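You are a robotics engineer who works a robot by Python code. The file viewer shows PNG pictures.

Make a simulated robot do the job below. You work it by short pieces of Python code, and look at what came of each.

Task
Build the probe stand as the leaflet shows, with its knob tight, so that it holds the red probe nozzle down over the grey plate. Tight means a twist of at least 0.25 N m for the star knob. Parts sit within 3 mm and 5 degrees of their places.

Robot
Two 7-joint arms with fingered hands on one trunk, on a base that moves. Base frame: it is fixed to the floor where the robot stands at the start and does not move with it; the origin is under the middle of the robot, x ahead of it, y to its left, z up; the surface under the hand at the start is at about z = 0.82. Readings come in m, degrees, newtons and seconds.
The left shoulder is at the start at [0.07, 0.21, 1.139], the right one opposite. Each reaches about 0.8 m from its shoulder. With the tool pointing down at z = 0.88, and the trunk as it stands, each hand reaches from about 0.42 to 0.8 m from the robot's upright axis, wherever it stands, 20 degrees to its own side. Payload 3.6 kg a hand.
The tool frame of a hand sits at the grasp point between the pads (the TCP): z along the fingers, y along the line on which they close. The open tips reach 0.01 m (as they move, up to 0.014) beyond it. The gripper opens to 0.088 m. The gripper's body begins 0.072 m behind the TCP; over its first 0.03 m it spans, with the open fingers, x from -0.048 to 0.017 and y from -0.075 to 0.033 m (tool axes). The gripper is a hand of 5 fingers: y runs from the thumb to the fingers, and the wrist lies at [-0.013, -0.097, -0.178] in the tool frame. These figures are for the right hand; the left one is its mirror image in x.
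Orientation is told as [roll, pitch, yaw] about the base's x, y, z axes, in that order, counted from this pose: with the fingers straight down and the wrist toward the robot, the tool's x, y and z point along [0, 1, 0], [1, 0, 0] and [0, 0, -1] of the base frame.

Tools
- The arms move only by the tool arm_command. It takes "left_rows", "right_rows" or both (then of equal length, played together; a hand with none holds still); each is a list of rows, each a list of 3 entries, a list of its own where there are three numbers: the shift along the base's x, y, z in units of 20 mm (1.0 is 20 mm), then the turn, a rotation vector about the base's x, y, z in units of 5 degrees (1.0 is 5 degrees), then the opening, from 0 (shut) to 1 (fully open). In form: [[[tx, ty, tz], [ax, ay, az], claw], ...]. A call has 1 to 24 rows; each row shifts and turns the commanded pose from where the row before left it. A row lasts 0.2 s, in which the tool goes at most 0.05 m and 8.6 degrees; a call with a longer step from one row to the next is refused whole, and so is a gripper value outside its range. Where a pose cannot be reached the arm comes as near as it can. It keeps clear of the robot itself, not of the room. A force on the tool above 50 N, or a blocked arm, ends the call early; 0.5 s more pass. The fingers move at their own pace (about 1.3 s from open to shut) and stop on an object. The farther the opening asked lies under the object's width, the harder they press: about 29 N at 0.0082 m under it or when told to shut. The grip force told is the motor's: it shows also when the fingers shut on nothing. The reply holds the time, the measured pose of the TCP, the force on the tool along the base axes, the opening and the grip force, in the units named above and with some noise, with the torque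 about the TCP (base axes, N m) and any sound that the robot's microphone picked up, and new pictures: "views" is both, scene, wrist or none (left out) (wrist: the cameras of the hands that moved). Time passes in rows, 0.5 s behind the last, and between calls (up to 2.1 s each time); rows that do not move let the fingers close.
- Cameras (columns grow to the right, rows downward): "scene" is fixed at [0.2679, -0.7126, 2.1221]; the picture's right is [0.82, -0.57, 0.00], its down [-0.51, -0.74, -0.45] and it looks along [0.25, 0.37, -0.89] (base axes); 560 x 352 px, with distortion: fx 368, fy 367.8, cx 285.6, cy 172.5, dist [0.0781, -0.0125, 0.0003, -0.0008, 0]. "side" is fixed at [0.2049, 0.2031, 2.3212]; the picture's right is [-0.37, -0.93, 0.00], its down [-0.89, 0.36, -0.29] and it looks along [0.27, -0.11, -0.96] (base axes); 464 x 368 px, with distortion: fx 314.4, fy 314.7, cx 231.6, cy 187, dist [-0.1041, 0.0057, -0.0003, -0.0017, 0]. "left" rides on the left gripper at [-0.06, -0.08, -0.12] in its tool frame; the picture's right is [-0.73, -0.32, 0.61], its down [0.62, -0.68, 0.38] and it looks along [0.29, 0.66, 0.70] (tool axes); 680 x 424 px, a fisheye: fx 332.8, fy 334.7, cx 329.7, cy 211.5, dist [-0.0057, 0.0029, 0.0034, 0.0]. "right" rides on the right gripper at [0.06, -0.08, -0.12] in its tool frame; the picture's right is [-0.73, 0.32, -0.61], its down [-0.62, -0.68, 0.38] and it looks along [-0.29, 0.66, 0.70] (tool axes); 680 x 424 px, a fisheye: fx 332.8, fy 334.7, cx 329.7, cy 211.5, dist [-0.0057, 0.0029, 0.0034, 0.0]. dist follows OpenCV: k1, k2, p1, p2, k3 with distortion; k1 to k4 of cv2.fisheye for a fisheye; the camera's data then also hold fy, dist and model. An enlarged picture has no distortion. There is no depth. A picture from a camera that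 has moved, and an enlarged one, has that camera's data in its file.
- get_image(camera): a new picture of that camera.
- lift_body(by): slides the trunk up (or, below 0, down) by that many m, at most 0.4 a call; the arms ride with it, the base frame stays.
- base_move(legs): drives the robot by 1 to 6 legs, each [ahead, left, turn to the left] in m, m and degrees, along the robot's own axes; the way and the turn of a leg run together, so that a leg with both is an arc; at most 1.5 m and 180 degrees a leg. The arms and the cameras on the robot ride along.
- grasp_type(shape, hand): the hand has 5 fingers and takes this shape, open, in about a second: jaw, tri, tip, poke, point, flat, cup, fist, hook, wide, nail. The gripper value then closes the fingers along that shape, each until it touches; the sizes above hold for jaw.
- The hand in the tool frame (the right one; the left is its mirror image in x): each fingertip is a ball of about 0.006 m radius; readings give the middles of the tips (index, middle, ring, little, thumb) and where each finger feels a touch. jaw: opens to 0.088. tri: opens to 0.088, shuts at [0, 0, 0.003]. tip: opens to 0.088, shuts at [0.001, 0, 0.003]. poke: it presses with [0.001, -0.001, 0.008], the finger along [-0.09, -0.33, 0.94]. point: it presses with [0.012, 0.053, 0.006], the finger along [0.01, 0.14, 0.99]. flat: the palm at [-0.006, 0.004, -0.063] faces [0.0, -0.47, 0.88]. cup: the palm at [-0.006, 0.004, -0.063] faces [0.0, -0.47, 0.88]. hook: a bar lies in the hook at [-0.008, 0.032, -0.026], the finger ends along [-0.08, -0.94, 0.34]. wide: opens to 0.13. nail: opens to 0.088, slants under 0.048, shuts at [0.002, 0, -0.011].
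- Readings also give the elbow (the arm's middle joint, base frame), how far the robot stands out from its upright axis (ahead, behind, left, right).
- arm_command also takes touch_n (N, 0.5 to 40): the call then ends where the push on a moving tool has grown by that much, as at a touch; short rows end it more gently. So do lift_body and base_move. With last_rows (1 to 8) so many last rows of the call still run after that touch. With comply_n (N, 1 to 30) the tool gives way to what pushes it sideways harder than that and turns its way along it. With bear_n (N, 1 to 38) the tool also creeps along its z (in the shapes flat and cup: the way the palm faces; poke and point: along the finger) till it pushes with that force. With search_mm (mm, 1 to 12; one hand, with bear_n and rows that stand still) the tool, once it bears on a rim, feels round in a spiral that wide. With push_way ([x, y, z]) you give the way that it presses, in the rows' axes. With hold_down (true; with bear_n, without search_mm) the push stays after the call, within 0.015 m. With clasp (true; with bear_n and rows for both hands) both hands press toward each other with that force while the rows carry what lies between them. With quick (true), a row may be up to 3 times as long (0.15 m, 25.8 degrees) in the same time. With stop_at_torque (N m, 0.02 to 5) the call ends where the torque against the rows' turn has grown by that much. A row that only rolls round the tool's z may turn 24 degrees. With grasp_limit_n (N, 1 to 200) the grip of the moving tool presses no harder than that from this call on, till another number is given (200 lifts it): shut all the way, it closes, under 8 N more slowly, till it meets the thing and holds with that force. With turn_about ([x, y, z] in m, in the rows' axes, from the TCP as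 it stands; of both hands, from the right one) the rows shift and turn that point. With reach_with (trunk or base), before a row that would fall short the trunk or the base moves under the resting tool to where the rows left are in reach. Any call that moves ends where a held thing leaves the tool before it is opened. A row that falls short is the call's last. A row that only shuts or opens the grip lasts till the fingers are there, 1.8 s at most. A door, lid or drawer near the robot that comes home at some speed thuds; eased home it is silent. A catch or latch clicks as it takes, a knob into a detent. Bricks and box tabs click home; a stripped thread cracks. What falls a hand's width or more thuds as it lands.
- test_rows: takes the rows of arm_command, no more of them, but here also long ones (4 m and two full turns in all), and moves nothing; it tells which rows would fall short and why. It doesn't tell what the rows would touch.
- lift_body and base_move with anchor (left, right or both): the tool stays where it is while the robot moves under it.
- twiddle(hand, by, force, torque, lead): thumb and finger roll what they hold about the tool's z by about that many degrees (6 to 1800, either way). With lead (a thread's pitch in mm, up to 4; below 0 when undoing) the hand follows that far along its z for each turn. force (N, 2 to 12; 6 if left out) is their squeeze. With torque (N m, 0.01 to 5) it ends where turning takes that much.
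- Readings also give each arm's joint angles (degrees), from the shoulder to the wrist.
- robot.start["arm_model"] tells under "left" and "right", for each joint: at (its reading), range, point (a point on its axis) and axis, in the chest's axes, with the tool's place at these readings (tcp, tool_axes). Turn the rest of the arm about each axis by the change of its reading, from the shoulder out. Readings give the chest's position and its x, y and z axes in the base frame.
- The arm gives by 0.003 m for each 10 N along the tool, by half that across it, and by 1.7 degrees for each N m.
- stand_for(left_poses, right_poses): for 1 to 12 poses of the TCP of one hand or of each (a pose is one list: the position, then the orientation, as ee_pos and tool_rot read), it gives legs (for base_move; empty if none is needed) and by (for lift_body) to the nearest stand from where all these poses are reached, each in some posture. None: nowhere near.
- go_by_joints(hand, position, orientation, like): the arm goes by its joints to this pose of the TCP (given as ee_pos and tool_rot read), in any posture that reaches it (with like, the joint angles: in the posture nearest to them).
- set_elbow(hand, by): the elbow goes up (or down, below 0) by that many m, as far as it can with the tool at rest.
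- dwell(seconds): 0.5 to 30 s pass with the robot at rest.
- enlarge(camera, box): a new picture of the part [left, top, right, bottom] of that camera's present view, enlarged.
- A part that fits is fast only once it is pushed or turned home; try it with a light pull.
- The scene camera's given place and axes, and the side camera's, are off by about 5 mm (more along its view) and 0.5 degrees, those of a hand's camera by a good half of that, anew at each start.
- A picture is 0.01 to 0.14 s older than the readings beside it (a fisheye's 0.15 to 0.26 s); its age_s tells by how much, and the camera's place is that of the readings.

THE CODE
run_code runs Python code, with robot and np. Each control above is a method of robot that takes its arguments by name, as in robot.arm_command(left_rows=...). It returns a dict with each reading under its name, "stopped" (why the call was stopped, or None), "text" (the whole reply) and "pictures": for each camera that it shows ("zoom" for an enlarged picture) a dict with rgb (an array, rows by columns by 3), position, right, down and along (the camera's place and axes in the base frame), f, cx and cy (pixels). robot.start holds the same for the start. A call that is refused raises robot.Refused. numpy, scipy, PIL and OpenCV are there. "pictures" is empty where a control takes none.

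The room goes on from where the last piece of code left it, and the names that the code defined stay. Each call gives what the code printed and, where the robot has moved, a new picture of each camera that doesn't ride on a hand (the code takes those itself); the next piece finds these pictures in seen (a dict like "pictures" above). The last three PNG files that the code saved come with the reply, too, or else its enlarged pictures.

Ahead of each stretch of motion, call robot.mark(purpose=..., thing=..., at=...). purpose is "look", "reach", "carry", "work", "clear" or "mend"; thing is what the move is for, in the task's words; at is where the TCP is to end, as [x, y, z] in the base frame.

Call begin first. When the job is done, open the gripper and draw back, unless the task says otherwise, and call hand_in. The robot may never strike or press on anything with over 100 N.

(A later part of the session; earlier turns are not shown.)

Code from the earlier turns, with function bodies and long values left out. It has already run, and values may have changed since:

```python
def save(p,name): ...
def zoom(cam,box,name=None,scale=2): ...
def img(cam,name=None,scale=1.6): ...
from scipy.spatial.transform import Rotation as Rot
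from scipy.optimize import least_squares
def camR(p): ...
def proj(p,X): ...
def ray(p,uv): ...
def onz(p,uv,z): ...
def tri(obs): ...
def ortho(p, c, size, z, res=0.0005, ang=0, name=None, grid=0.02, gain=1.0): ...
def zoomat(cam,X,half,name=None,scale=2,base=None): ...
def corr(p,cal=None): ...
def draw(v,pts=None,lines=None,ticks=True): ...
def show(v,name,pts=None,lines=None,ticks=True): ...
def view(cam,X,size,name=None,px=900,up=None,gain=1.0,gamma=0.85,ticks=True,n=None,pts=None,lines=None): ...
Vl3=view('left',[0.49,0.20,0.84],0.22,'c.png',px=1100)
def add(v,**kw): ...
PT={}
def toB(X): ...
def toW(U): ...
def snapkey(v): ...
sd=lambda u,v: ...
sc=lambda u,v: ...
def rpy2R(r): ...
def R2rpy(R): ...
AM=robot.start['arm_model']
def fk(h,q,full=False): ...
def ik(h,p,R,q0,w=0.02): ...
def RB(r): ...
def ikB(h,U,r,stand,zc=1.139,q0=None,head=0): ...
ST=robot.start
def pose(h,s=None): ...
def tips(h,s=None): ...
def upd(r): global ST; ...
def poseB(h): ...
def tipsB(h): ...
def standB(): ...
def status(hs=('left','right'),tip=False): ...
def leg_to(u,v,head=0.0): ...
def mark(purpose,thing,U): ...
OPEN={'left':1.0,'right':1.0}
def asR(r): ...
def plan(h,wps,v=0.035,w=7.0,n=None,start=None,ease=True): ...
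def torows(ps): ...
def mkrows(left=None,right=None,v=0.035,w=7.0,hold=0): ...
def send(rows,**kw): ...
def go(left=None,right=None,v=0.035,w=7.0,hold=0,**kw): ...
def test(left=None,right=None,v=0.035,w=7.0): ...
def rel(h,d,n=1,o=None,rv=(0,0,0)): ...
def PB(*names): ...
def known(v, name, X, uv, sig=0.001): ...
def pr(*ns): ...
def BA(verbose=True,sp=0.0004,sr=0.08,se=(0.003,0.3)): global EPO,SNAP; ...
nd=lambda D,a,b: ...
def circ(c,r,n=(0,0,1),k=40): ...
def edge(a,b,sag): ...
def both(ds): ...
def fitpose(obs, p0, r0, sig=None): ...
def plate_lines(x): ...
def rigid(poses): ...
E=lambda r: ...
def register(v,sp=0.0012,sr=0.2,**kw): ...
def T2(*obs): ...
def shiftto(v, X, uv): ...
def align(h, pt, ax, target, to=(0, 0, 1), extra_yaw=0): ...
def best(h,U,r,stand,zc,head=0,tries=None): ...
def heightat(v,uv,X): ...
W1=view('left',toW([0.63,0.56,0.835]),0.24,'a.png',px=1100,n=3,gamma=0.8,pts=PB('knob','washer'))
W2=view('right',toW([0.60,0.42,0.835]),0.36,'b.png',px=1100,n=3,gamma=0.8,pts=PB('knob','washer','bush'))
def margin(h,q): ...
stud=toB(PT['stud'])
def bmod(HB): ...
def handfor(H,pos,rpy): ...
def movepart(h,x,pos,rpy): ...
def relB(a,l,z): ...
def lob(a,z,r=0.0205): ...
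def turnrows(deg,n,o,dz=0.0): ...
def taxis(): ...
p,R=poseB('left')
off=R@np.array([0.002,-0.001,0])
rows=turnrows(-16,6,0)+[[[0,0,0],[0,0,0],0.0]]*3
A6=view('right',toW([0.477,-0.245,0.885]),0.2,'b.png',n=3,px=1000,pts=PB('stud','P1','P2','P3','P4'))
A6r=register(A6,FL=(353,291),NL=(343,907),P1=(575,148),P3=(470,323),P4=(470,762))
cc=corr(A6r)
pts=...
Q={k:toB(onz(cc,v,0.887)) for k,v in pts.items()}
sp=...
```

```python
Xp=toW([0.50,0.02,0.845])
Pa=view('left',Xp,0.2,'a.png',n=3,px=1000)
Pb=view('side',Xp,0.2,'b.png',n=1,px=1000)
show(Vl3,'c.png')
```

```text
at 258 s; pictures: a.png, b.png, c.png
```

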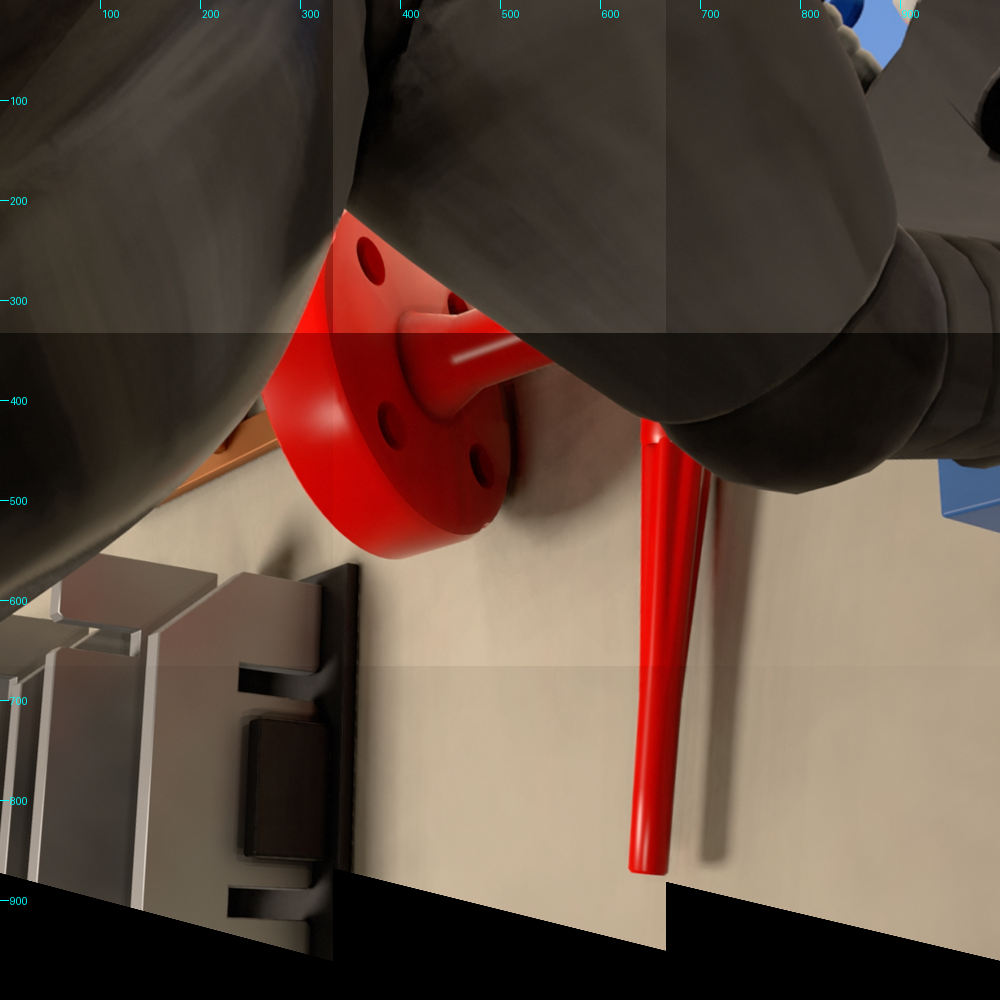

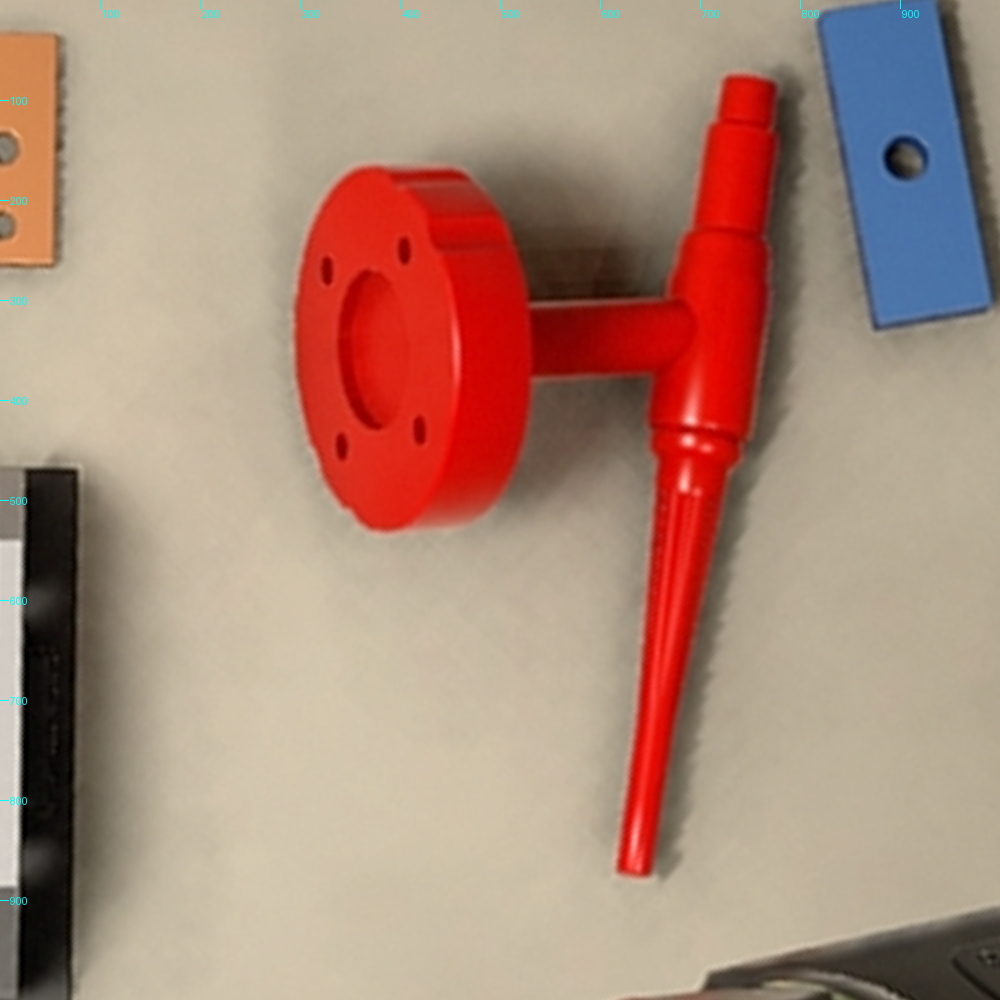

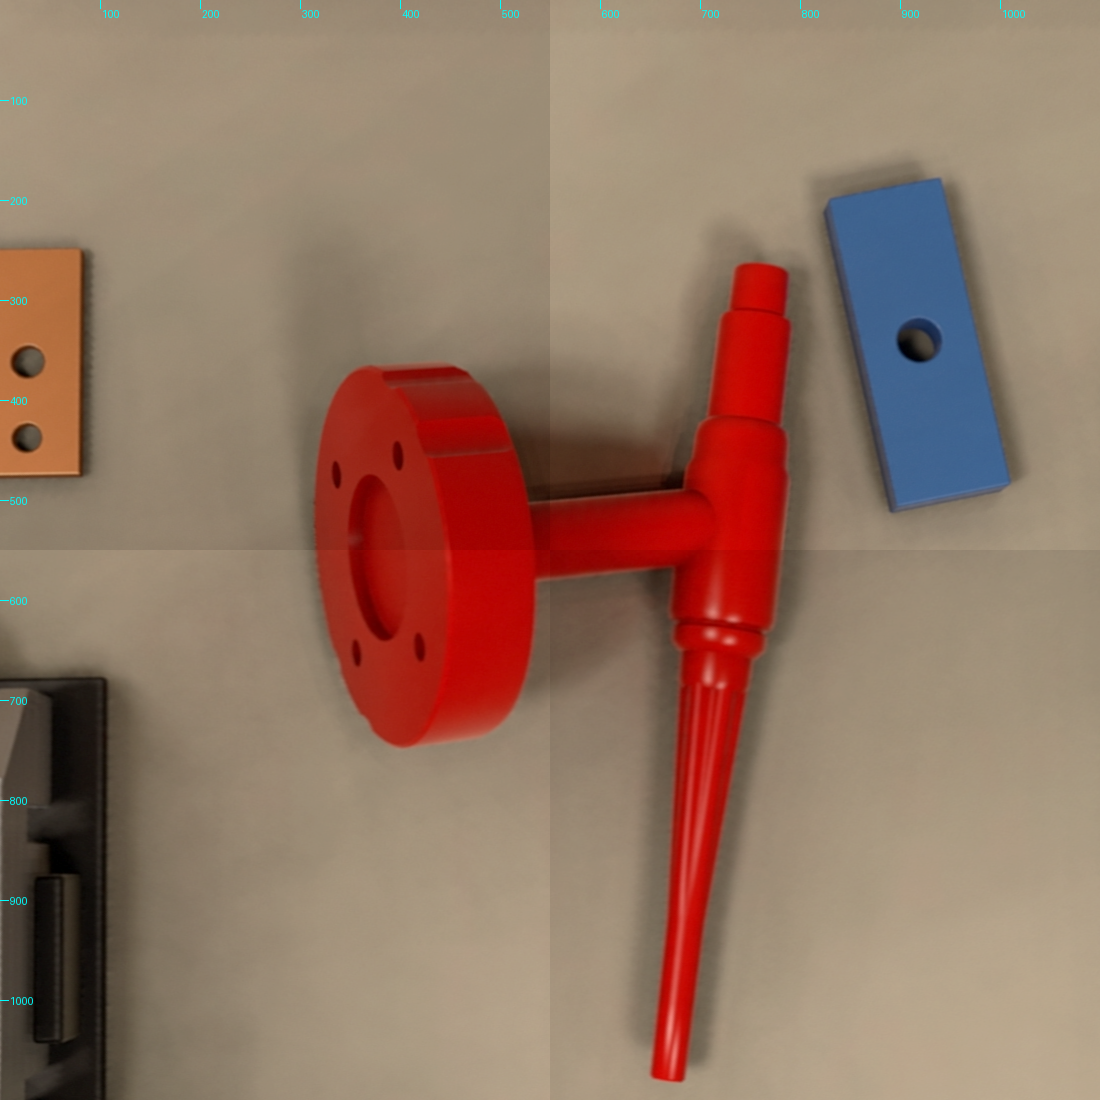

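```python
noz,e1=T2((Vl3,(762,266)),(Pb,(750,78)),(A6r,(196,291))); 
tl,e2=T2((Vl3,(668,1079)),(Pb,(635,874)),(Pa,(648,871)),(A6r,(142,771)))
print(noz,e1,tl,e2,np.linalg.norm(noz-tl))
print(toB(corr(Vl3)['position']))
# model frame: origin nozzle end, z toward the tail, y toward the flange
def pm(par):
    al,s0,d1,d2,rb,phi=par
    a=np.array([0,np.cos(al),np.sin(al)]); b=np.array([0,-np.sin(al),np.cos(al)]); o=np.array([0,0,s0]); ex=np.array([1.,0,0])
    H=lambda d,k: o+a*d+rb*(np.cos(phi+k*np.pi/2)*ex+np.sin(phi+k*np.pi/2)*b)
    return a,b,o,H
z=(tl-noz)/np.linalg.norm(tl-noz); yv=np.array([0,1,0.35]); yv-=z*(z@yv); yv/=np.linalg.norm(yv); R0=np.c_[np.cross(yv,z),yv,z]; print(R0)
def fres(x,ret=False):
    R=Rot.from_rotvec(x[3:6]).as_matrix()@R0; a,b,o,H=pm(x[6:12]); Lt=x[12]
    ob=[(Vl3,[0,0,0],(762,266)),(Pb,[0,0,0],(750,78)),(A6r,[0,0,0],(196,291)),(Vl3,[0,0,Lt],(668,1079)),(Pb,[0,0,Lt],(635,874)),(Pa,[0,0,Lt],(648,871)),(A6r,[0,0,Lt],(142,771))]
    sg=1 if R0[2,0]>0 else -1
    # holes: top-far, top-near, low-near, low-far
    ks=[3,0,1,2] if sg>0 else [2,1,0,3]
    for k,u1,u2,u3 in zip(ks,[(398,455),(420,647),(357,652),(336,474)],[(404,249),(420,429),(342,445),(327,269)],[(371,261),(391,426),(482,467),(458,303)]):
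        ob+=[(Vl3,H(x[9],k),u1),(Pb,H(x[9],k),u2),(Pa,H(x[8],k),u3)]
    r=[]; sh={id(Vl3):x[13:15],id(Pb):x[15:17],id(Pa):x[17:19],id(A6r):x[19:21]}
    for v,m,uv in ob:
        X=toW(x[:3]+R@np.array(m)); q=corr(v); d=np.linalg.norm(X-q['position'])
        r.append(((proj(q,X)[0]-uv)*d/v['f']+sh[id(v)])/0.0004)
    r.append(x[13:]/0.001)
    if ret: return R
    return np.concatenate(r)
x0=np.r_[noz,0,0,0,0.17,0.05,0.055,0.07,0.022,np.pi/4,0.16,np.zeros(8)]
s=least_squares(fres,x0,x_scale=0.001); xp=s.x; Rp=fres(xp,True); print(xp.round(4),np.abs(s.fun).max(),np.degrees(xp[[6,11]]),'\n',Rp.round(3))
a_,b_,o_,H=pm(xp[6:12])
def probelines(p,R,rf=0.0315):
    f=lambda m: toW(p+R@np.array(m,float)); L=[]
    for d in xp[8:10]: L.append(circ(f(o_+a_*d),rf,toW(R@a_)))
    for zz,rr in ((0,0.0052),(0.009,0.0052),(0.009,0.007),(0.031,0.007),(0.031,0.009),(0.04,0.01),(0.071,0.01),(0.078,0.007),(0.125,0.0035),(xp[12],0.0035)): L.append(circ(f([0,0,zz]),rr,toW(R[:,2])))
    L.append(np.array([f(o_),f(o_+a_*xp[9])])); L.append(np.array([f([0,0,0]),f([0,0,xp[12]])]))
    return L
L=probelines(xp[:3],Rp); show(Vl3,'a.png',lines=L); show(Pa,'b.png',lines=L); show(Pb,'c.png',lines=L)
print('flange centre',xp[:3]+Rp@(o_+a_*(xp[8]+xp[9])/2),'axis',Rp@a_)
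```

```text
[ 0.59   -0.0316  0.8317] [0.5 0.3 0.4] [ 0.4263 -0.0075  0.8322] [0.5 0.6 0.7 0.7] 0.16542820057633123
[0.4695 0.0196 1.3074]
[[-0.0454  0.1388 -0.9893]
 [-0.33    0.9326  0.146 ]
 [ 0.9429  0.3331  0.0034]]
[ 0.5897 -0.0319  0.8328  0.0632 -0.0144  0.0008  0.2609  0.0531  0.059   0.077   0.0252  0.7975  0.1652 -0.0007  0.0004 -0.     -0.0001 -0.0008 -0.0002
  0.0008 -0.0003] 4.228672865979469 [14.9462 45.6951] 
 [[-0.059  0.133 -0.989]
 [-0.389  0.91   0.145]
 [ 0.919  0.393 -0.002]]
flange centre [0.5285 0.0381 0.8586] axis [-0.1268  0.9164  0.3796]
at 258 s; pictures: a.png, b.png, c.png
```

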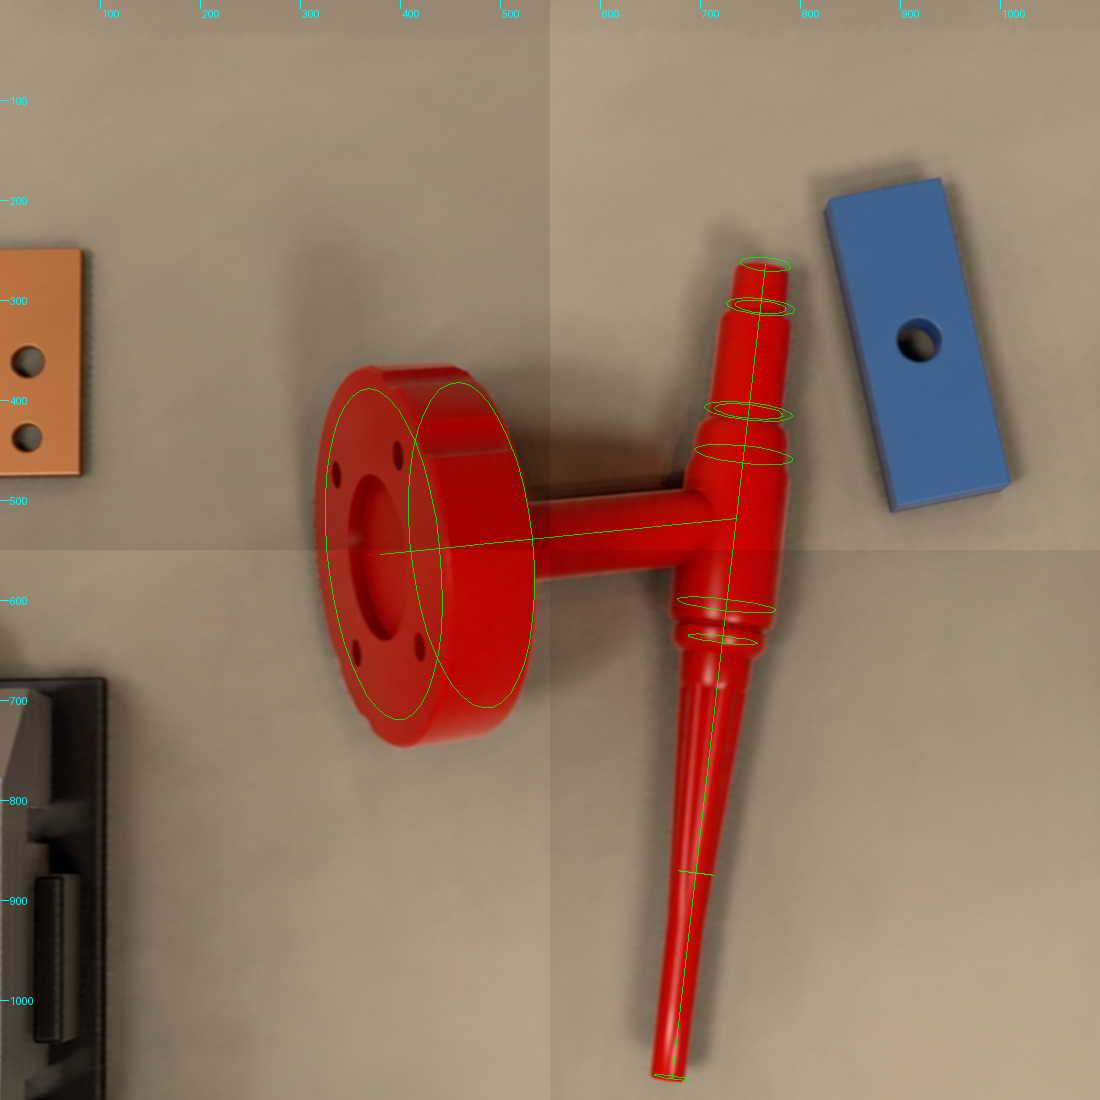

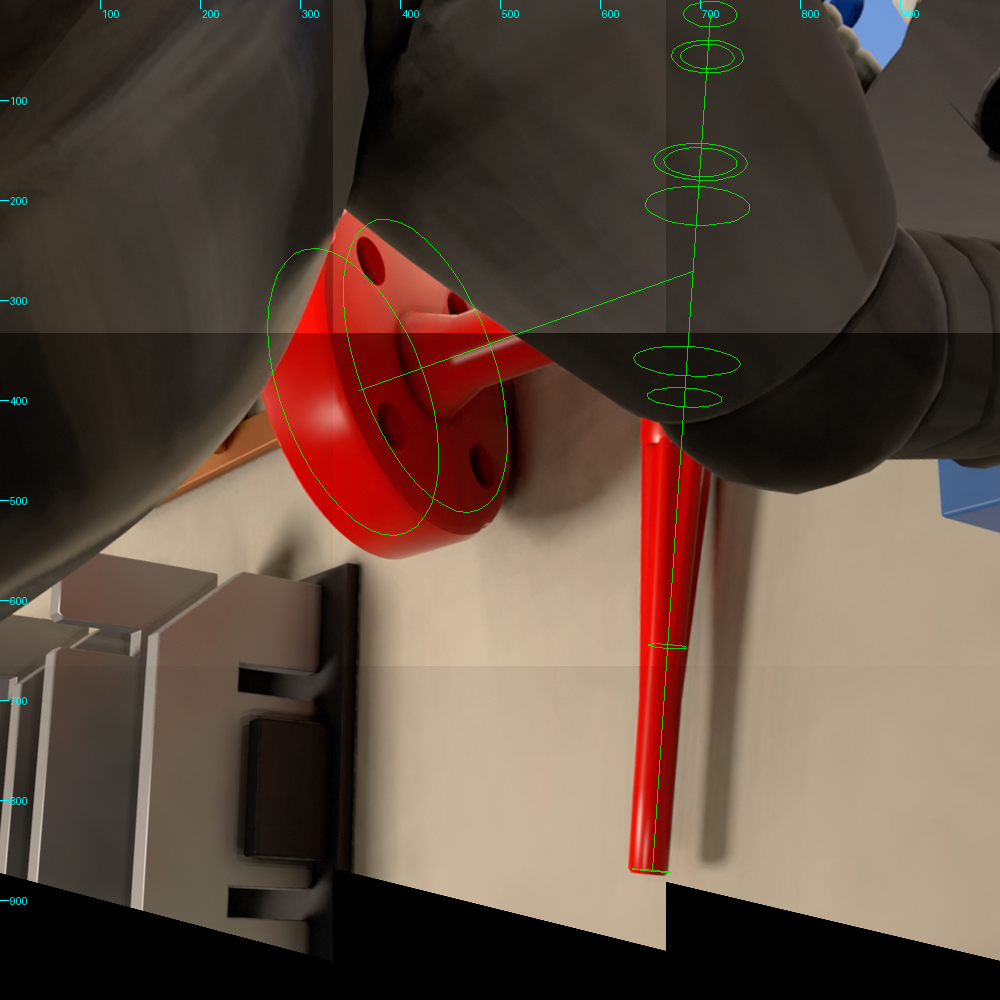

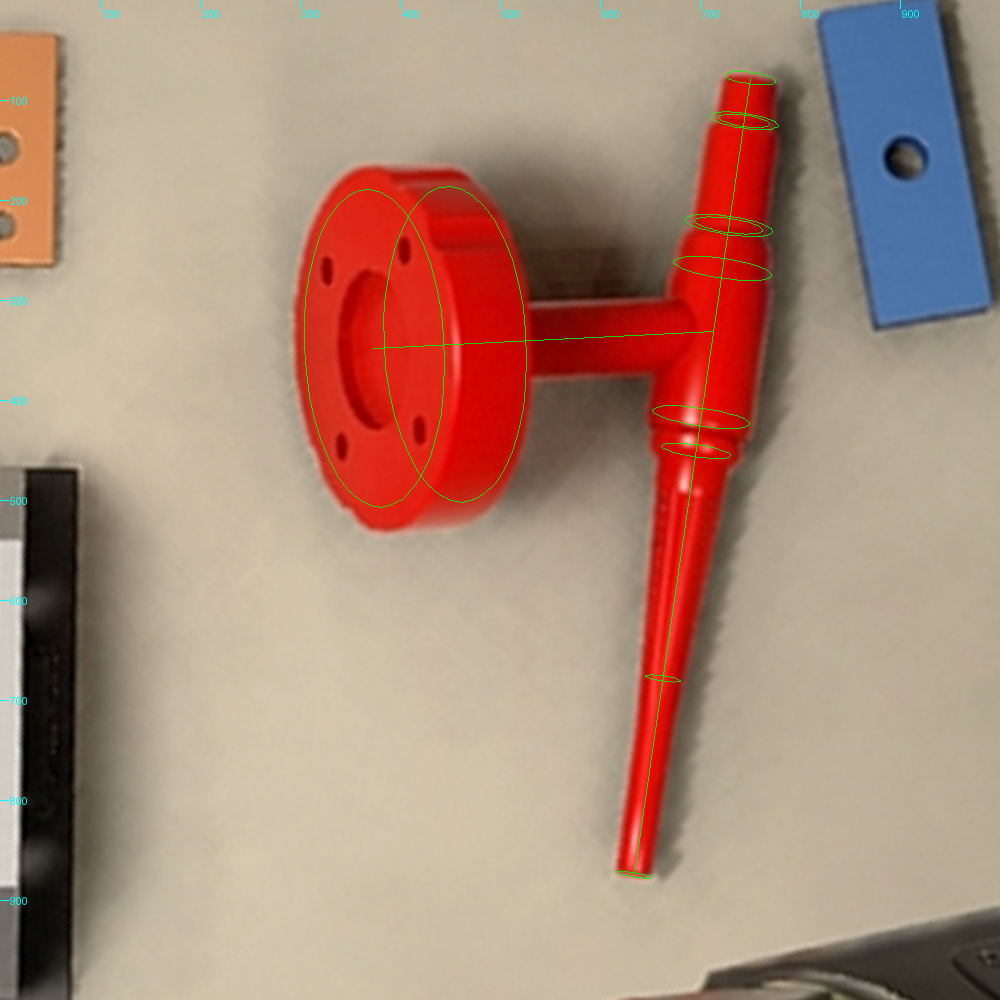

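```python
Pl=(xp[:3].copy(),Rp.copy())
Pf=(np.array([0.475,-0.2952,0.860]),E([0,0,-0.8]))
def flangegrasp(P,beta,rg=0.024,h='left',flip=False):
    p,R=P; hd_=np.cos(np.radians(beta))*np.array([1.,0,0])+np.sin(np.radians(beta))*b_
    y=-a_ if (h=='left')!=flip else a_; z=-hd_; x=np.cross(y,z)
    T=o_+a_*(xp[8]+xp[9])/2+hd_*rg-x*(0.002 if h=='left' else -0.002)
    return p+R@T,R@np.c_[x,y,z]
import time; t0=time.time()
for beta in (40,50):
    g0=flangegrasp(Pl,beta); g1=flangegrasp(Pf,beta)
    print(beta,g0[0],R2rpy(g0[1]).round(0),g1[0],R2rpy(g1[1]).round(0))
    for st,hd in (((0.04,-0.30),20),((0.04,-0.2),0),((0.06,-0.1),-20),((0.1,-0.05),-35),((0.0,-0.05),0),((0.1,-0.2),0),((0.1,0.05),-45)):
        for zc in (1.14,1.25):
            print('  ',st,hd,zc,best('left',g0[0],g0[1],st,zc,hd),best('left',g1[0],g1[1],st,zc,hd))
print(time.time()-t0)
```

```text
40 [0.5107 0.0299 0.8725] [ 46.  22. -82.] [ 0.493  -0.2341  0.9471] [-50.  15. -91.]
   (0.04, -0.3) 20 1.14 (np.float64(0.0), -35, array([  73.,   53.,  -90.,  109., -118.,   41.,  118.])) (np.float64(55.0), 0, array([ 106.,  -12., -139.,   52.,    0.,   81.,  128.]))
   (0.04, -0.3) 20 1.25 (np.float64(0.0), -46, array([ 66.,  47., -98.,  98.,  50., -27., -57.])) (np.float64(51.5), 0, array([  90.,  -18., -147.,   37.,   -1.,   81.,  122.]))
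   (0.04, -0.2) 0 1.14 (np.float64(0.0), -13, array([  90.,   69., -114.,  131.,   35.,  -44.,  -20.])) (np.float64(9.0), 0, array([ 104.,   -0., -137.,   56.,   -0.,   81.,  137.]))
   (0.04, -0.2) 0 1.25 (np.float64(0.0), -26, array([  73.,   62., -115.,  118.,   11.,  -37.,   -5.])) (np.float64(6.8), 0, array([  88.,   -6., -143.,   41.,   -0.,   81.,  130.]))
   (0.06, -0.1) -20 1.14 (np.float64(22.9), 0, array([  97.,   79., -127.,  144.,   23.,  -60.,    1.])) (np.float64(0.0), -12, array([  97.,   25., -115.,   75.,  -24.,   69.,  160.]))
   (0.06, -0.1) -20 1.25 (np.float64(0.0), -11, array([  65.,   71., -118.,  133.,   -4.,  -59.,   15.])) (np.float64(0.0), -14, array([  81.,   21., -111.,   65.,  -32.,   67.,  153.]))
   (0.1, -0.05) -35 1.14 (np.float64(104.6), 0, array([  82.,   79., -112.,  144.,   35.,  -76.,    9.])) (np.float64(0.0), -21, array([  88.,   46., -100.,   95.,  137.,  -60.,   -1.]))
   (0.1, -0.05) -35 1.25 (np.float64(0.0), -2, array([  51.,   75., -116.,  142.,  -16.,  -76.,   28.])) (np.float64(0.0), -26, array([  75.,   41., -101.,   86.,  134.,  -55.,  -12.]))
   (0.0, -0.05) 0 1.14 (np.float64(0.0), -25, array([  94.,   35., -117.,  119.,   34.,  -54.,    2.])) (np.float64(61.3), 0, array([  93.,  -21., -134.,   24.,    0.,   81.,  146.]))
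   (0.0, -0.05) 0 1.25 (np.float64(0.0), -30, array([  77.,   32., -117.,  107.,   18.,  -50.,    6.])) (np.float64(75.6), 0, array([ 74., -23., -97.,  11., -47.,  81., 143.]))
   (0.1, -0.2) 0 1.14 (np.float64(0.0), -2, array([  86.,   77., -114.,  142.,   27.,  -49.,  -17.])) (np.float64(0.0), -9, array([ 103.,   10., -124.,   75.,  -15.,   72.,  148.]))
   (0.1, -0.2) 0 1.25 (np.float64(0.0), -16, array([  68.,   67., -116.,  128.,    1.,  -43.,   -1.])) (np.float64(0.0), -9, array([  82.,   10., -114.,   65.,  -34.,   72.,  148.]))
   (0.1, 0.05) -45 1.14 (np.float64(78.7), 0, array([ 113.,   43., -147.,  144.,   43.,  -81.,   52.])) (np.float64(0.0), -23, array([ 87.,  44., -98.,  87., 137., -58.,   3.]))
   (0.1, 0.05) -45 1.25 (np.float64(0.0), -2, array([-27.,  39., -22., 141., -18., -79., -17.])) (np.float64(0.0), -25, array([ 70.,  40., -92.,  78., 130., -56.,  -6.]))
50 [0.5082 0.0309 0.8693] [ 56.  22. -82.] [ 0.4897 -0.2348  0.9497] [-40.  15. -91.]
   (0.04, -0.3) 20 1.14 (np.float64(0.0), -32, array([  61.,   56.,  -80.,  112., -128.,   35.,  114.])) (np.float64(28.6), 0, array([ 108.,  -15., -141.,   51.,    0.,   81.,  122.]))
   (0.04, -0.3) 20 1.25 (np.float64(0.0), -45, array([ 57.,  50., -91.,  99.,  36., -20., -56.])) (np.float64(22.9), 0, array([  91.,  -19., -147.,   37.,   -3.,   81.,  118.]))
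   (0.04, -0.2) 0 1.14 (np.float64(0.0), -11, array([  84.,   72., -114.,  133.,   15.,  -42.,  -15.])) (np.float64(0.0), -3, array([  99.,    7., -116.,   62.,  -27.,   78.,  146.]))
   (0.04, -0.2) 0 1.25 (np.float64(0.0), -26, array([  67.,   63., -115.,  118.,  -11.,  -37.,    4.])) (np.float64(0.0), -5, array([  83.,    4., -113.,   53.,  -38.,   76.,  141.]))
   (0.06, -0.1) -20 1.14 (np.float64(30.0), 0, array([ 104.,   75., -147.,  144.,   -2.,  -60.,   13.])) (np.float64(0.0), -13, array([  93.,   28., -102.,   82.,  136.,  -68.,  -12.]))
   (0.06, -0.1) -20 1.25 (np.float64(0.0), -12, array([  58.,   70., -118.,  132.,  -20.,  -63.,   18.])) (np.float64(0.0), -16, array([  86.,   23., -112.,   74.,  -40.,   59.,  156.]))
   (0.1, -0.05) -35 1.14 (np.float64(98.6), 0, array([-22.,  65., -45., 144., -46., -81.,   3.])) (np.float64(0.0), -22, array([ 91.,  46., -99., 100., 127., -59.,   4.]))
   (0.1, -0.05) -35 1.25 (np.float64(0.0), -4, array([-16.,  69., -52., 140., -32., -73.,  10.])) (np.float64(0.0), -27, array([ 75.,  43., -97.,  93., 119., -54.,  -3.]))
   (0.0, -0.05) 0 1.14 (np.float64(0.0), -22, array([  90.,   37., -118.,  122.,   18.,  -58.,    5.])) (np.float64(42.5), 0, array([  94.,  -23., -131.,   22.,   -8.,   81.,  143.]))
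   (0.0, -0.05) 0 1.25 (np.float64(0.0), -28, array([  73.,   33., -118.,  109.,    1.,  -53.,   10.])) (np.float64(54.6), 0, array([ 75., -23., -90.,  15., -60.,  79., 141.]))
   (0.1, -0.2) 0 1.14 (np.float64(0.0), 0, array([  79.,   79., -115.,  144.,    7.,  -46.,  -13.])) (np.float64(0.0), -12, array([  98.,   16., -109.,   83.,  -36.,   69.,  158.]))
   (0.1, -0.2) 0 1.25 (np.float64(0.0), -16, array([  62.,   68., -117.,  128.,  -20.,  -44.,    6.])) (np.float64(0.0), -16, array([  85.,   13., -112.,   76.,  137.,  -65.,  -28.]))
   (0.1, 0.05) -45 1.14 (np.float64(73.5), 0, array([-26.,   7., -20., 144., -46., -81., -51.])) (np.float64(0.0), -24, array([  91.,   43., -100.,   92.,  127.,  -57.,    7.]))
   (0.1, 0.05) -45 1.25 (np.float64(0.0), -4, array([-27.,  44., -32., 138., -32., -77., -11.])) (np.float64(0.0), -31, array([  78.,   40., -100.,   85.,  123.,  -50.,   -2.]))
69.07260537147522
at 258 s; pictures: none, as the robot has not moved
```

```python
qL=np.array(ST['left_joint angles'],float); qR=np.array(ST['right_joint angles'],float)
def ik1(h,U,r,st,hd,zc=1.14,q0=None):
    q,e1,e2=ikB(h,U,r,st,zc,np.array([100,40,-110,115,70,-50,40.]) if q0 is None else np.array(q0,float),hd); rg=np.array(AM[h]['range'])
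    return q.round(0),round(e1+3*e2,1),round(np.minimum(q-rg[:,0],rg[:,1]-q).min())
for st,hd in (((0.05,0.25),20),((0.08,0.28),20),((0.08,0.33),10),((0.06,0.38),0)):
    print(st,hd,ik1('right',[0.592,0.286,0.84],[0,0,20],st,hd),ik1('left',[0.5925,0.502,0.845],[0,0,-85],st,hd))
for st,hd in (((0.04,-0.3),20),((0.04,-0.25),10),((0.03,-0.25),0),((0.03,-0.2),0),((0.05,-0.25),0)):
  for zc in (1.14,1.22):
    print(st,hd,zc,ik1('right',[0.475,-0.295,0.893],[0,0,0],st,hd,zc),ik1('left',[0.476,-0.23,0.90],[0,0,0],st,hd,zc),ik1('left',*flangegrasp(Pl,45),st,hd,zc,[75,60,-110,120,20,-40,-10]))
```

```text
(0.05, 0.25) 20 (array([  86.,   46., -108.,  112.,   40.,  -63.,   85.]), np.float64(0.0), 18) (array([ 81.,  12., -99.,  39., 132., -72., -88.]), np.float64(0.0), 9)
(0.08, 0.28) 20 (array([  85.,   52., -109.,  121.,   36.,  -65.,   87.]), np.float64(0.0), 16) (array([  83.,   19., -102.,   60.,  130.,  -62.,  -79.]), np.float64(0.0), 19)
(0.08, 0.33) 10 (array([  83.,   47., -106.,  117.,   38.,  -61.,   78.]), np.float64(0.0), 20) (array([  87.,   32., -108.,   77.,  129.,  -51.,  -69.]), np.float64(0.0), 30)
(0.06, 0.38) 0 (array([  82.,   40., -103.,  107.,   45.,  -53.,   64.]), np.float64(0.0), 28) (array([  87.,   40., -108.,   84.,  124.,  -46.,  -60.]), np.float64(0.0), 35)
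(0.04, -0.3) 20 1.14 (array([ 117.,   32., -135.,  137.,   51.,  -75.,  132.]), np.float64(0.0), 6) (array([ 102.,    8., -113.,  113.,   53.,  -65.,   99.]), np.float64(0.0), 16) (array([  84.,   54., -105.,  111.,   55.,  -30.,  -54.]), np.float64(0.0), 33)
(0.04, -0.3) 20 1.22 (array([  99.,   32., -135.,  131.,   37.,  -79.,  135.]), np.float64(0.0), 2) (array([  87.,    8., -114.,  108.,   39.,  -67.,   98.]), np.float64(0.0), 14) (array([  77.,   49., -111.,  103.,   38.,  -21.,  -41.]), np.float64(0.0), 36)
(0.04, -0.25) 10 1.14 (array([ 112.,   34., -130.,  135.,   48.,  -74.,  122.]), np.float64(0.0), 7) (array([ 107.,    8., -117.,  116.,   55.,  -68.,  110.]), np.float64(0.0), 13) (array([  79.,   64., -102.,  123.,   39.,  -37.,  -37.]), np.float64(0.0), 21)
(0.04, -0.25) 10 1.22 (array([  94.,   34., -128.,  129.,   33.,  -77.,  122.]), np.float64(0.0), 4) (array([  92.,    8., -120.,  111.,   42.,  -70.,  111.]), np.float64(0.0), 11) (array([  69.,   59., -104.,  114.,   22.,  -31.,  -27.]), np.float64(0.0), 30)
(0.03, -0.25) 0 1.14 (array([ 107.,   24., -122.,  125.,   50.,  -71.,  113.]), np.float64(0.0), 10) (array([ 106.,   21., -119.,  122.,   53.,  -73.,  113.]), np.float64(0.0), 8) (array([  75.,   79., -100.,  128.,   36.,  -36.,  -34.]), np.float64(0.0), 16)
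(0.03, -0.25) 0 1.22 (array([  92.,   24., -122.,  119.,   37.,  -73.,  114.]), np.float64(0.0), 8) (array([  95.,   18., -123.,  117.,   40.,  -72.,  117.]), np.float64(0.0), 9) (array([  64.,   73., -102.,  119.,   15.,  -30.,  -20.]), np.float64(0.0), 25)
(0.03, -0.2) 0 1.14 (array([ 106.,   36., -122.,  130.,   46.,  -71.,  107.]), np.float64(0.0), 10) (array([ 108.,   10., -119.,  116.,   58.,  -72.,  116.]), np.float64(0.0), 9) (array([  75.,   71., -100.,  130.,   29.,  -44.,  -24.]), np.float64(0.0), 14)
(0.03, -0.2) 0 1.22 (array([  88.,   36., -119.,  123.,   32.,  -72.,  106.]), np.float64(0.0), 9) (array([  96.,    8., -123.,  110.,   46.,  -71.,  120.]), np.float64(0.0), 10) (array([  63.,   66., -101.,  121.,   12.,  -39.,  -15.]), np.float64(0.0), 23)
(0.05, -0.25) 0 1.14 (array([ 110.,   23., -124.,  129.,   50.,  -71.,  118.]), np.float64(0.0), 10) (array([ 109.,   19., -121.,  126.,   53.,  -73.,  118.]), np.float64(0.0), 8) (array([  74.,   82., -100.,  131.,   33.,  -37.,  -33.]), np.float64(0.0), 13)
(0.05, -0.25) 0 1.22 (array([  94.,   22., -125.,  123.,   36.,  -74.,  119.]), np.float64(0.0), 7) (array([  96.,   17., -126.,  121.,   40.,  -73.,  122.]), np.float64(0.0), 8) (array([  62.,   75., -102.,  122.,   11.,  -31.,  -17.]), np.float64(0.0), 22)
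at 258 s; pictures: none, as the robot has not moved
```

```python
def tonow(U,yaw,st,hd):
    (u,v),h0=standB(); d=E([0,0,h0-hd])@(np.array(U)-[st[0],st[1],0]); return d+[u,v,0],[0,0,yaw+h0-hd]
ST2=((0.08,0.31),10)
gl=tonow([0.588,0.502,0.965],-84.6,*ST2); gr=tonow([0.588,0.283,0.972],15,*ST2); print(gl,gr)
p,R=poseB('left')
mark('clear','star knob',p+[0,0,0.04])
send(dict(left_rows=rel('left',[0,0,0],1,o=0.65)+rel('left',[0,0,0.012],1,o=0.65)+rel('left',[0,0,0.025],1,o=0.75)))
status(['left'])
mark('reach','bushing and green saddle',[0.588,0.283,0.972])
r=upd(robot.grasp_type(shape='jaw',hand='right')); OPEN['right']=1
status(['left','right'])
test(left=[(gl[0],gl[1],0.95)],right=[(gr[0],gr[1],0.62)],w=8)
r=go(left=[(gl[0],gl[1],0.95)],right=[(gr[0],gr[1],0.62)],w=8,grasp_limit_n=14)
status(['left','right'])
```

```text
(array([ 0.5081, -0.0174,  0.965 ]), [0, 0, np.float64(-74.4206692896481)]) (array([ 0.5468, -0.2329,  0.972 ]), [0, 0, np.float64(25.17933071035189)])
t 261.0 stopped: None stand [ 0.042  -0.2961] 20.18 chest z 1.1407
left [ 0.4765 -0.1561  0.9554] [ 0.2 -0.3  5.7] F [1.1 0.1 0.1] T [-0.02 -0.02  0.04] open 0.0638 grip 0.1 q [ 119.   16. -120.  120.   63.  -59.  100.]
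  | left joints allow a turn about the tool's z of: [40.0, -90.0]
t 261.9 stopped: None stand [ 0.042  -0.2961] 20.18 chest z 1.1407
left [ 0.4766 -0.1557  0.9552] [ 0.2 -0.3  5.7] F [ 0.3 -0.4 -0.4] T [ 0.   -0.02 -0.02] open 0.0638 grip 0.0 q [ 119.   16. -120.  120.   63.  -59.  100.]
right [ 0.5012 -0.3878  0.955 ] [-0.1  0.3 78. ] F [-1.5  0.3 -1.2] T [ 0.01 -0.    0.02] open 0.0861 grip 0.1 q [ 115.   84. -118.  129.  100.  -51.  -18.]
12 rows: every row is in reach
left fingertips at the last pose, as now bent (base frame): [[0.5, 0.132, 0.964], [0.512, 0.14, 0.964], [0.523, 0.148, 0.967], [0.532, 0.157, 0.978], [0.458, 0.197, 0.964]]
right fingertips at the last pose, as now bent (base frame): [[0.624, 0.017, 0.969], [0.631, 0.004, 0.967], [0.638, -0.008, 0.969], [0.646, -0.02, 0.983], [0.558, -0.057, 0.97]]
t 265.8 stopped: None stand [ 0.042  -0.2961] 20.18 chest z 1.1409
left [ 0.509  -0.0176  0.9663] [ -0.2  -0.4 -74.7] F [-0.6 -0.3  0.7] T [ 0.03 -0.   -0.04] open 0.0828 grip 0.1 q [  98.   38. -102.   85.  129.  -62.  -60.]
right [ 0.5465 -0.2332  0.9706] [ 0.1 -0.2 25.2] F [ 0.4 -0.5 -0.9] T [ 0.05 -0.01  0.02] open 0.0559 grip 0.1 q [ 110.   45. -111.  124.   60.  -68.   83.]
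  | left joints allow a turn about the tool's z of: [30.0, -180.0]
  | right joints allow a turn about the tool's z of: [100.0, -140.0]
at 266 s; pictures: scene, side
```

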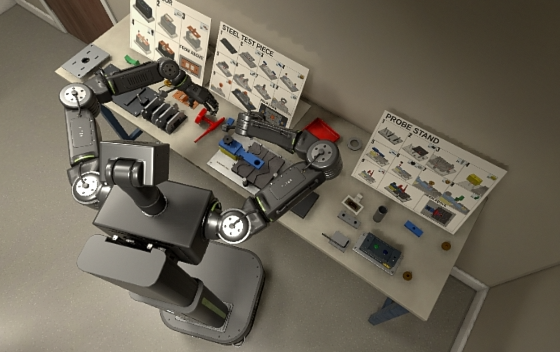

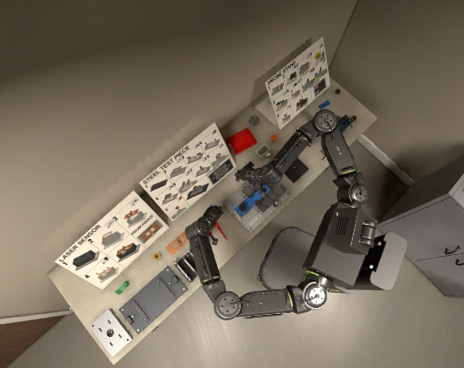

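```python
Pc=view('left',toW([0.52,0.005,0.845]),0.18,None,n=3,px=1000)
show(Pc,'c.png',lines=probelines(*Pl,rf=0.036))
mark('reach','bushing and green saddle',[0.588,0.283,0.972])
r=upd(robot.base_move(legs=[leg_to(0.08,0.31,10)]))
status(['left','right'])
S1=view('right',toW([0.592,0.286,0.835]),0.09,'a.png',n=2)
S2=view('left',toW([0.592,0.502,0.835]),0.11,'b.png',n=2)
```

```text
t 269.6 stopped: None stand [0.0799 0.3151] 9.78 chest z 1.1409
left [0.5878 0.5003 0.9665] [ -0.1  -0.3 -84.8] F [-1.1 -0.3  0.1] T [-0.01  0.   -0.03] open 0.0828 grip 0.1 q [  98.   39. -102.   85.  129.  -62.  -60.]
right [0.587  0.2809 0.9714] [ 0.  -0.1 15.1] F [ 0.1  0.1 -1. ] T [ 0.01 -0.01 -0.01] open 0.0559 grip 0.1 q [ 110.   44. -111.  124.   60.  -68.   83.]
at 270 s; pictures: scene, side, c.png, a.png, b.png
```

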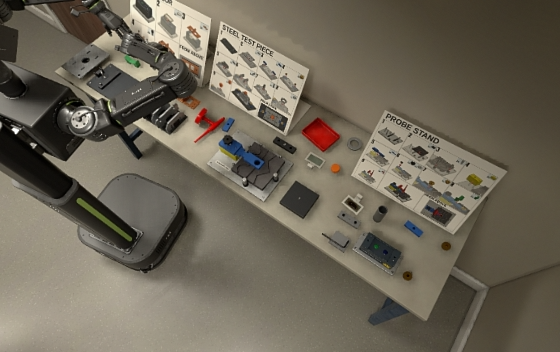

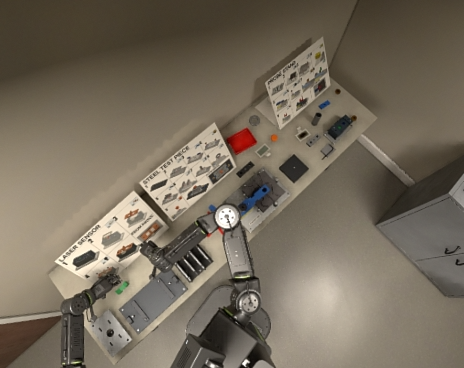

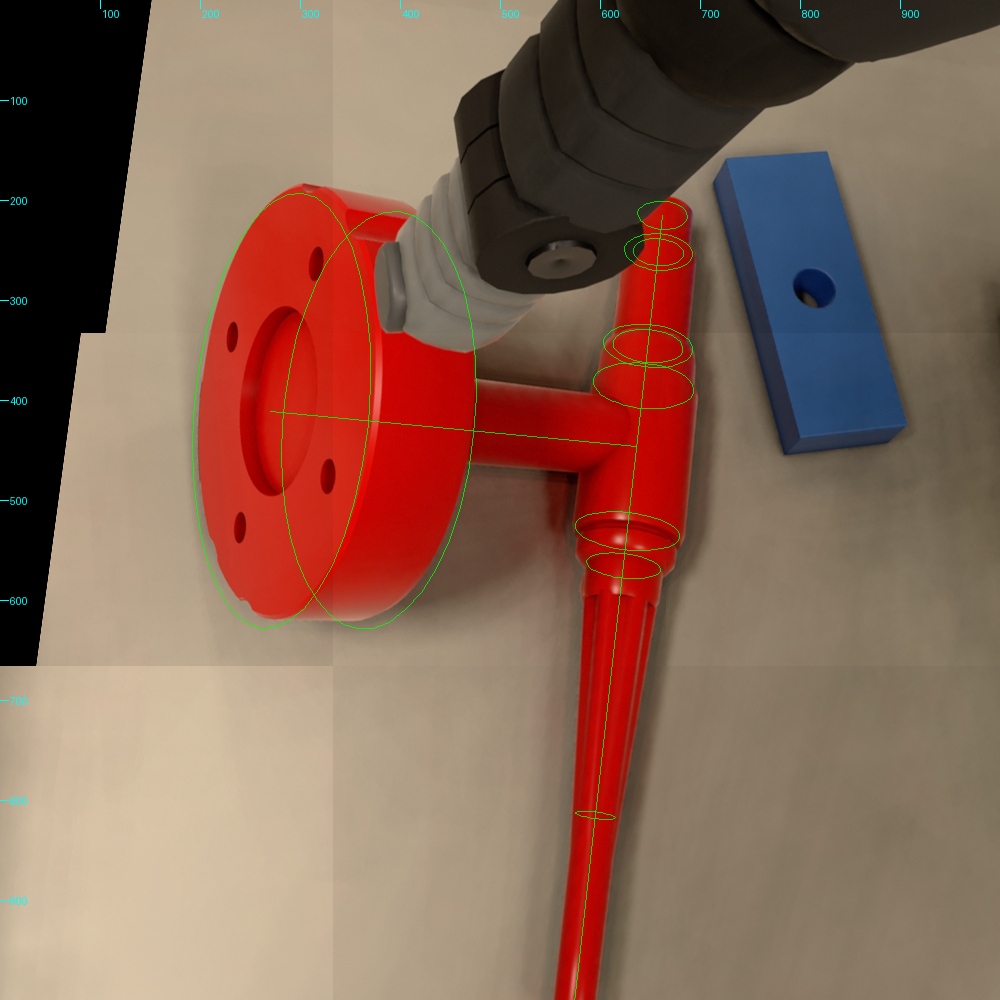

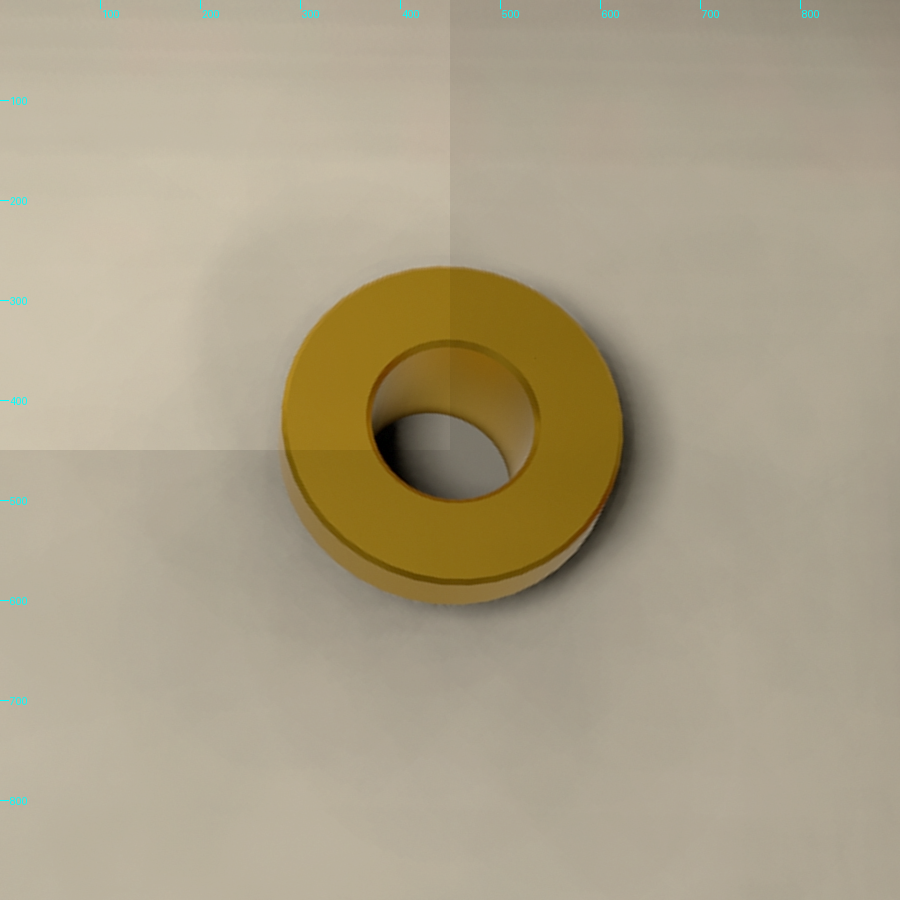

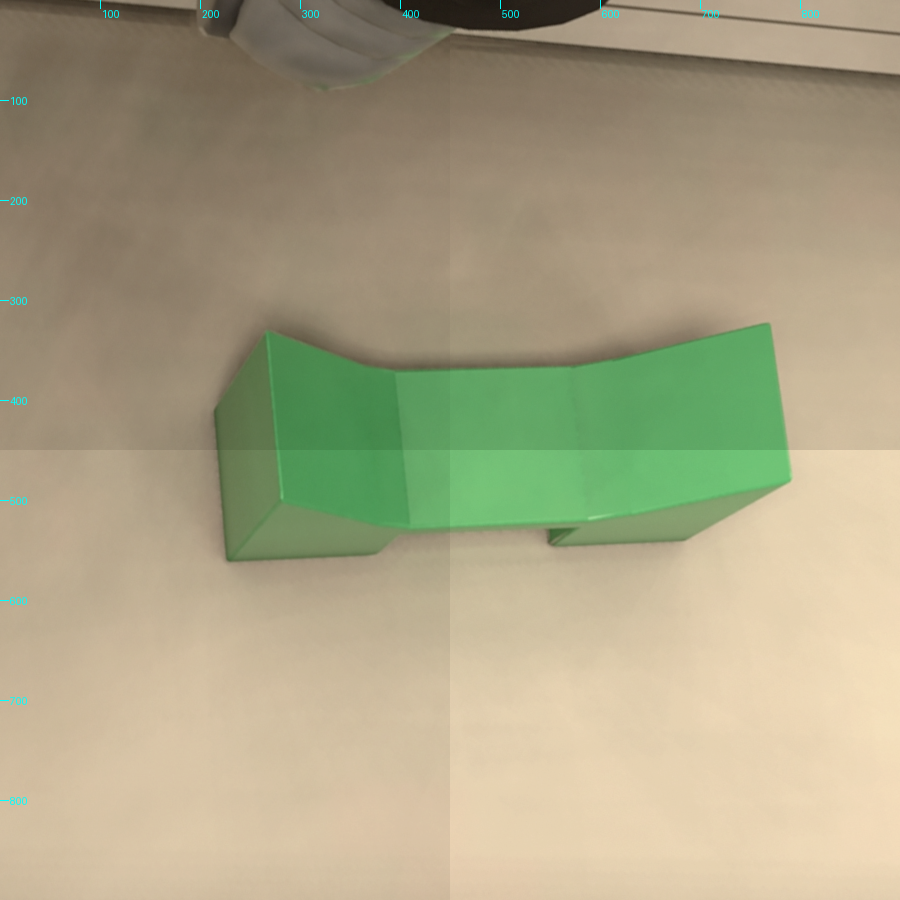

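```python
S3=view('left',toW([0.592,0.286,0.832]),0.07,'a.png',n=1,up=[0,0,1])
S4=view('right',toW([0.592,0.502,0.835]),0.11,'b.png',n=1,up=[0,0,1])
S5=view('scene',toW([0.592,0.502,0.835]),0.11,'c.png',n=1,up=[0,0,1])
for k,uv,w1 in (('FL',(268,331),(673,650)),('NL',(283,500),(688,745)),('FR',(769,323),(992,607)),('NR',(791,481),(1016,704)),('bNL',(229,560),(690,787)),('bNR',(685,540),(984,750)),('bNLi',(376,553),(783,775)),('bNRi',(550,545),(891,761)),('mFL',(395,372),(772,664)),('mNR',(588,519),(897,744))):
    print(k,T2((S2,uv),(W1,w1)),toB(onz(corr(S2),uv,0.822 if k[0]=='b' else 0.835 if k[0]=='m' else 0.852)))
```

```text
FL (array([0.5903, 0.5339, 0.8801]), array([0.1, 0.1])) [0.5996 0.5282 0.852 ]
NL (array([0.5733, 0.532 , 0.8797]), array([0.1, 0.1])) [0.5802 0.5262 0.852 ]
FR (array([0.5975, 0.4776, 0.8755]), array([0.1, 0.1])) [0.6059 0.4666 0.852 ]
NR (array([0.5798, 0.4758, 0.8753]), array([0., 0.])) [0.5863 0.4647 0.852 ]
bNL (array([0.5731, 0.532 , 0.851 ]), array([0.2, 0.2])) [0.5797 0.5266 0.822 ]
bNR (array([0.5799, 0.4757, 0.8452]), array([0.1, 0.1])) [0.5856 0.4661 0.822 ]
bNLi (array([0.576 , 0.5141, 0.846 ]), array([0.1, 0.1])) [0.5816 0.508  0.822 ]
bNRi (array([0.5776, 0.4938, 0.8479]), array([0.1, 0.1])) [0.5839 0.4848 0.822 ]
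mFL (array([0.5934, 0.5156, 0.8604]), array([0.1, 0.1])) [0.6014 0.5089 0.835 ]
mNR (array([0.577 , 0.4946, 0.8633]), array([0.3, 0.3])) [0.5844 0.4843 0.835 ]
at 270 s; pictures: a.png, b.png, c.png
```

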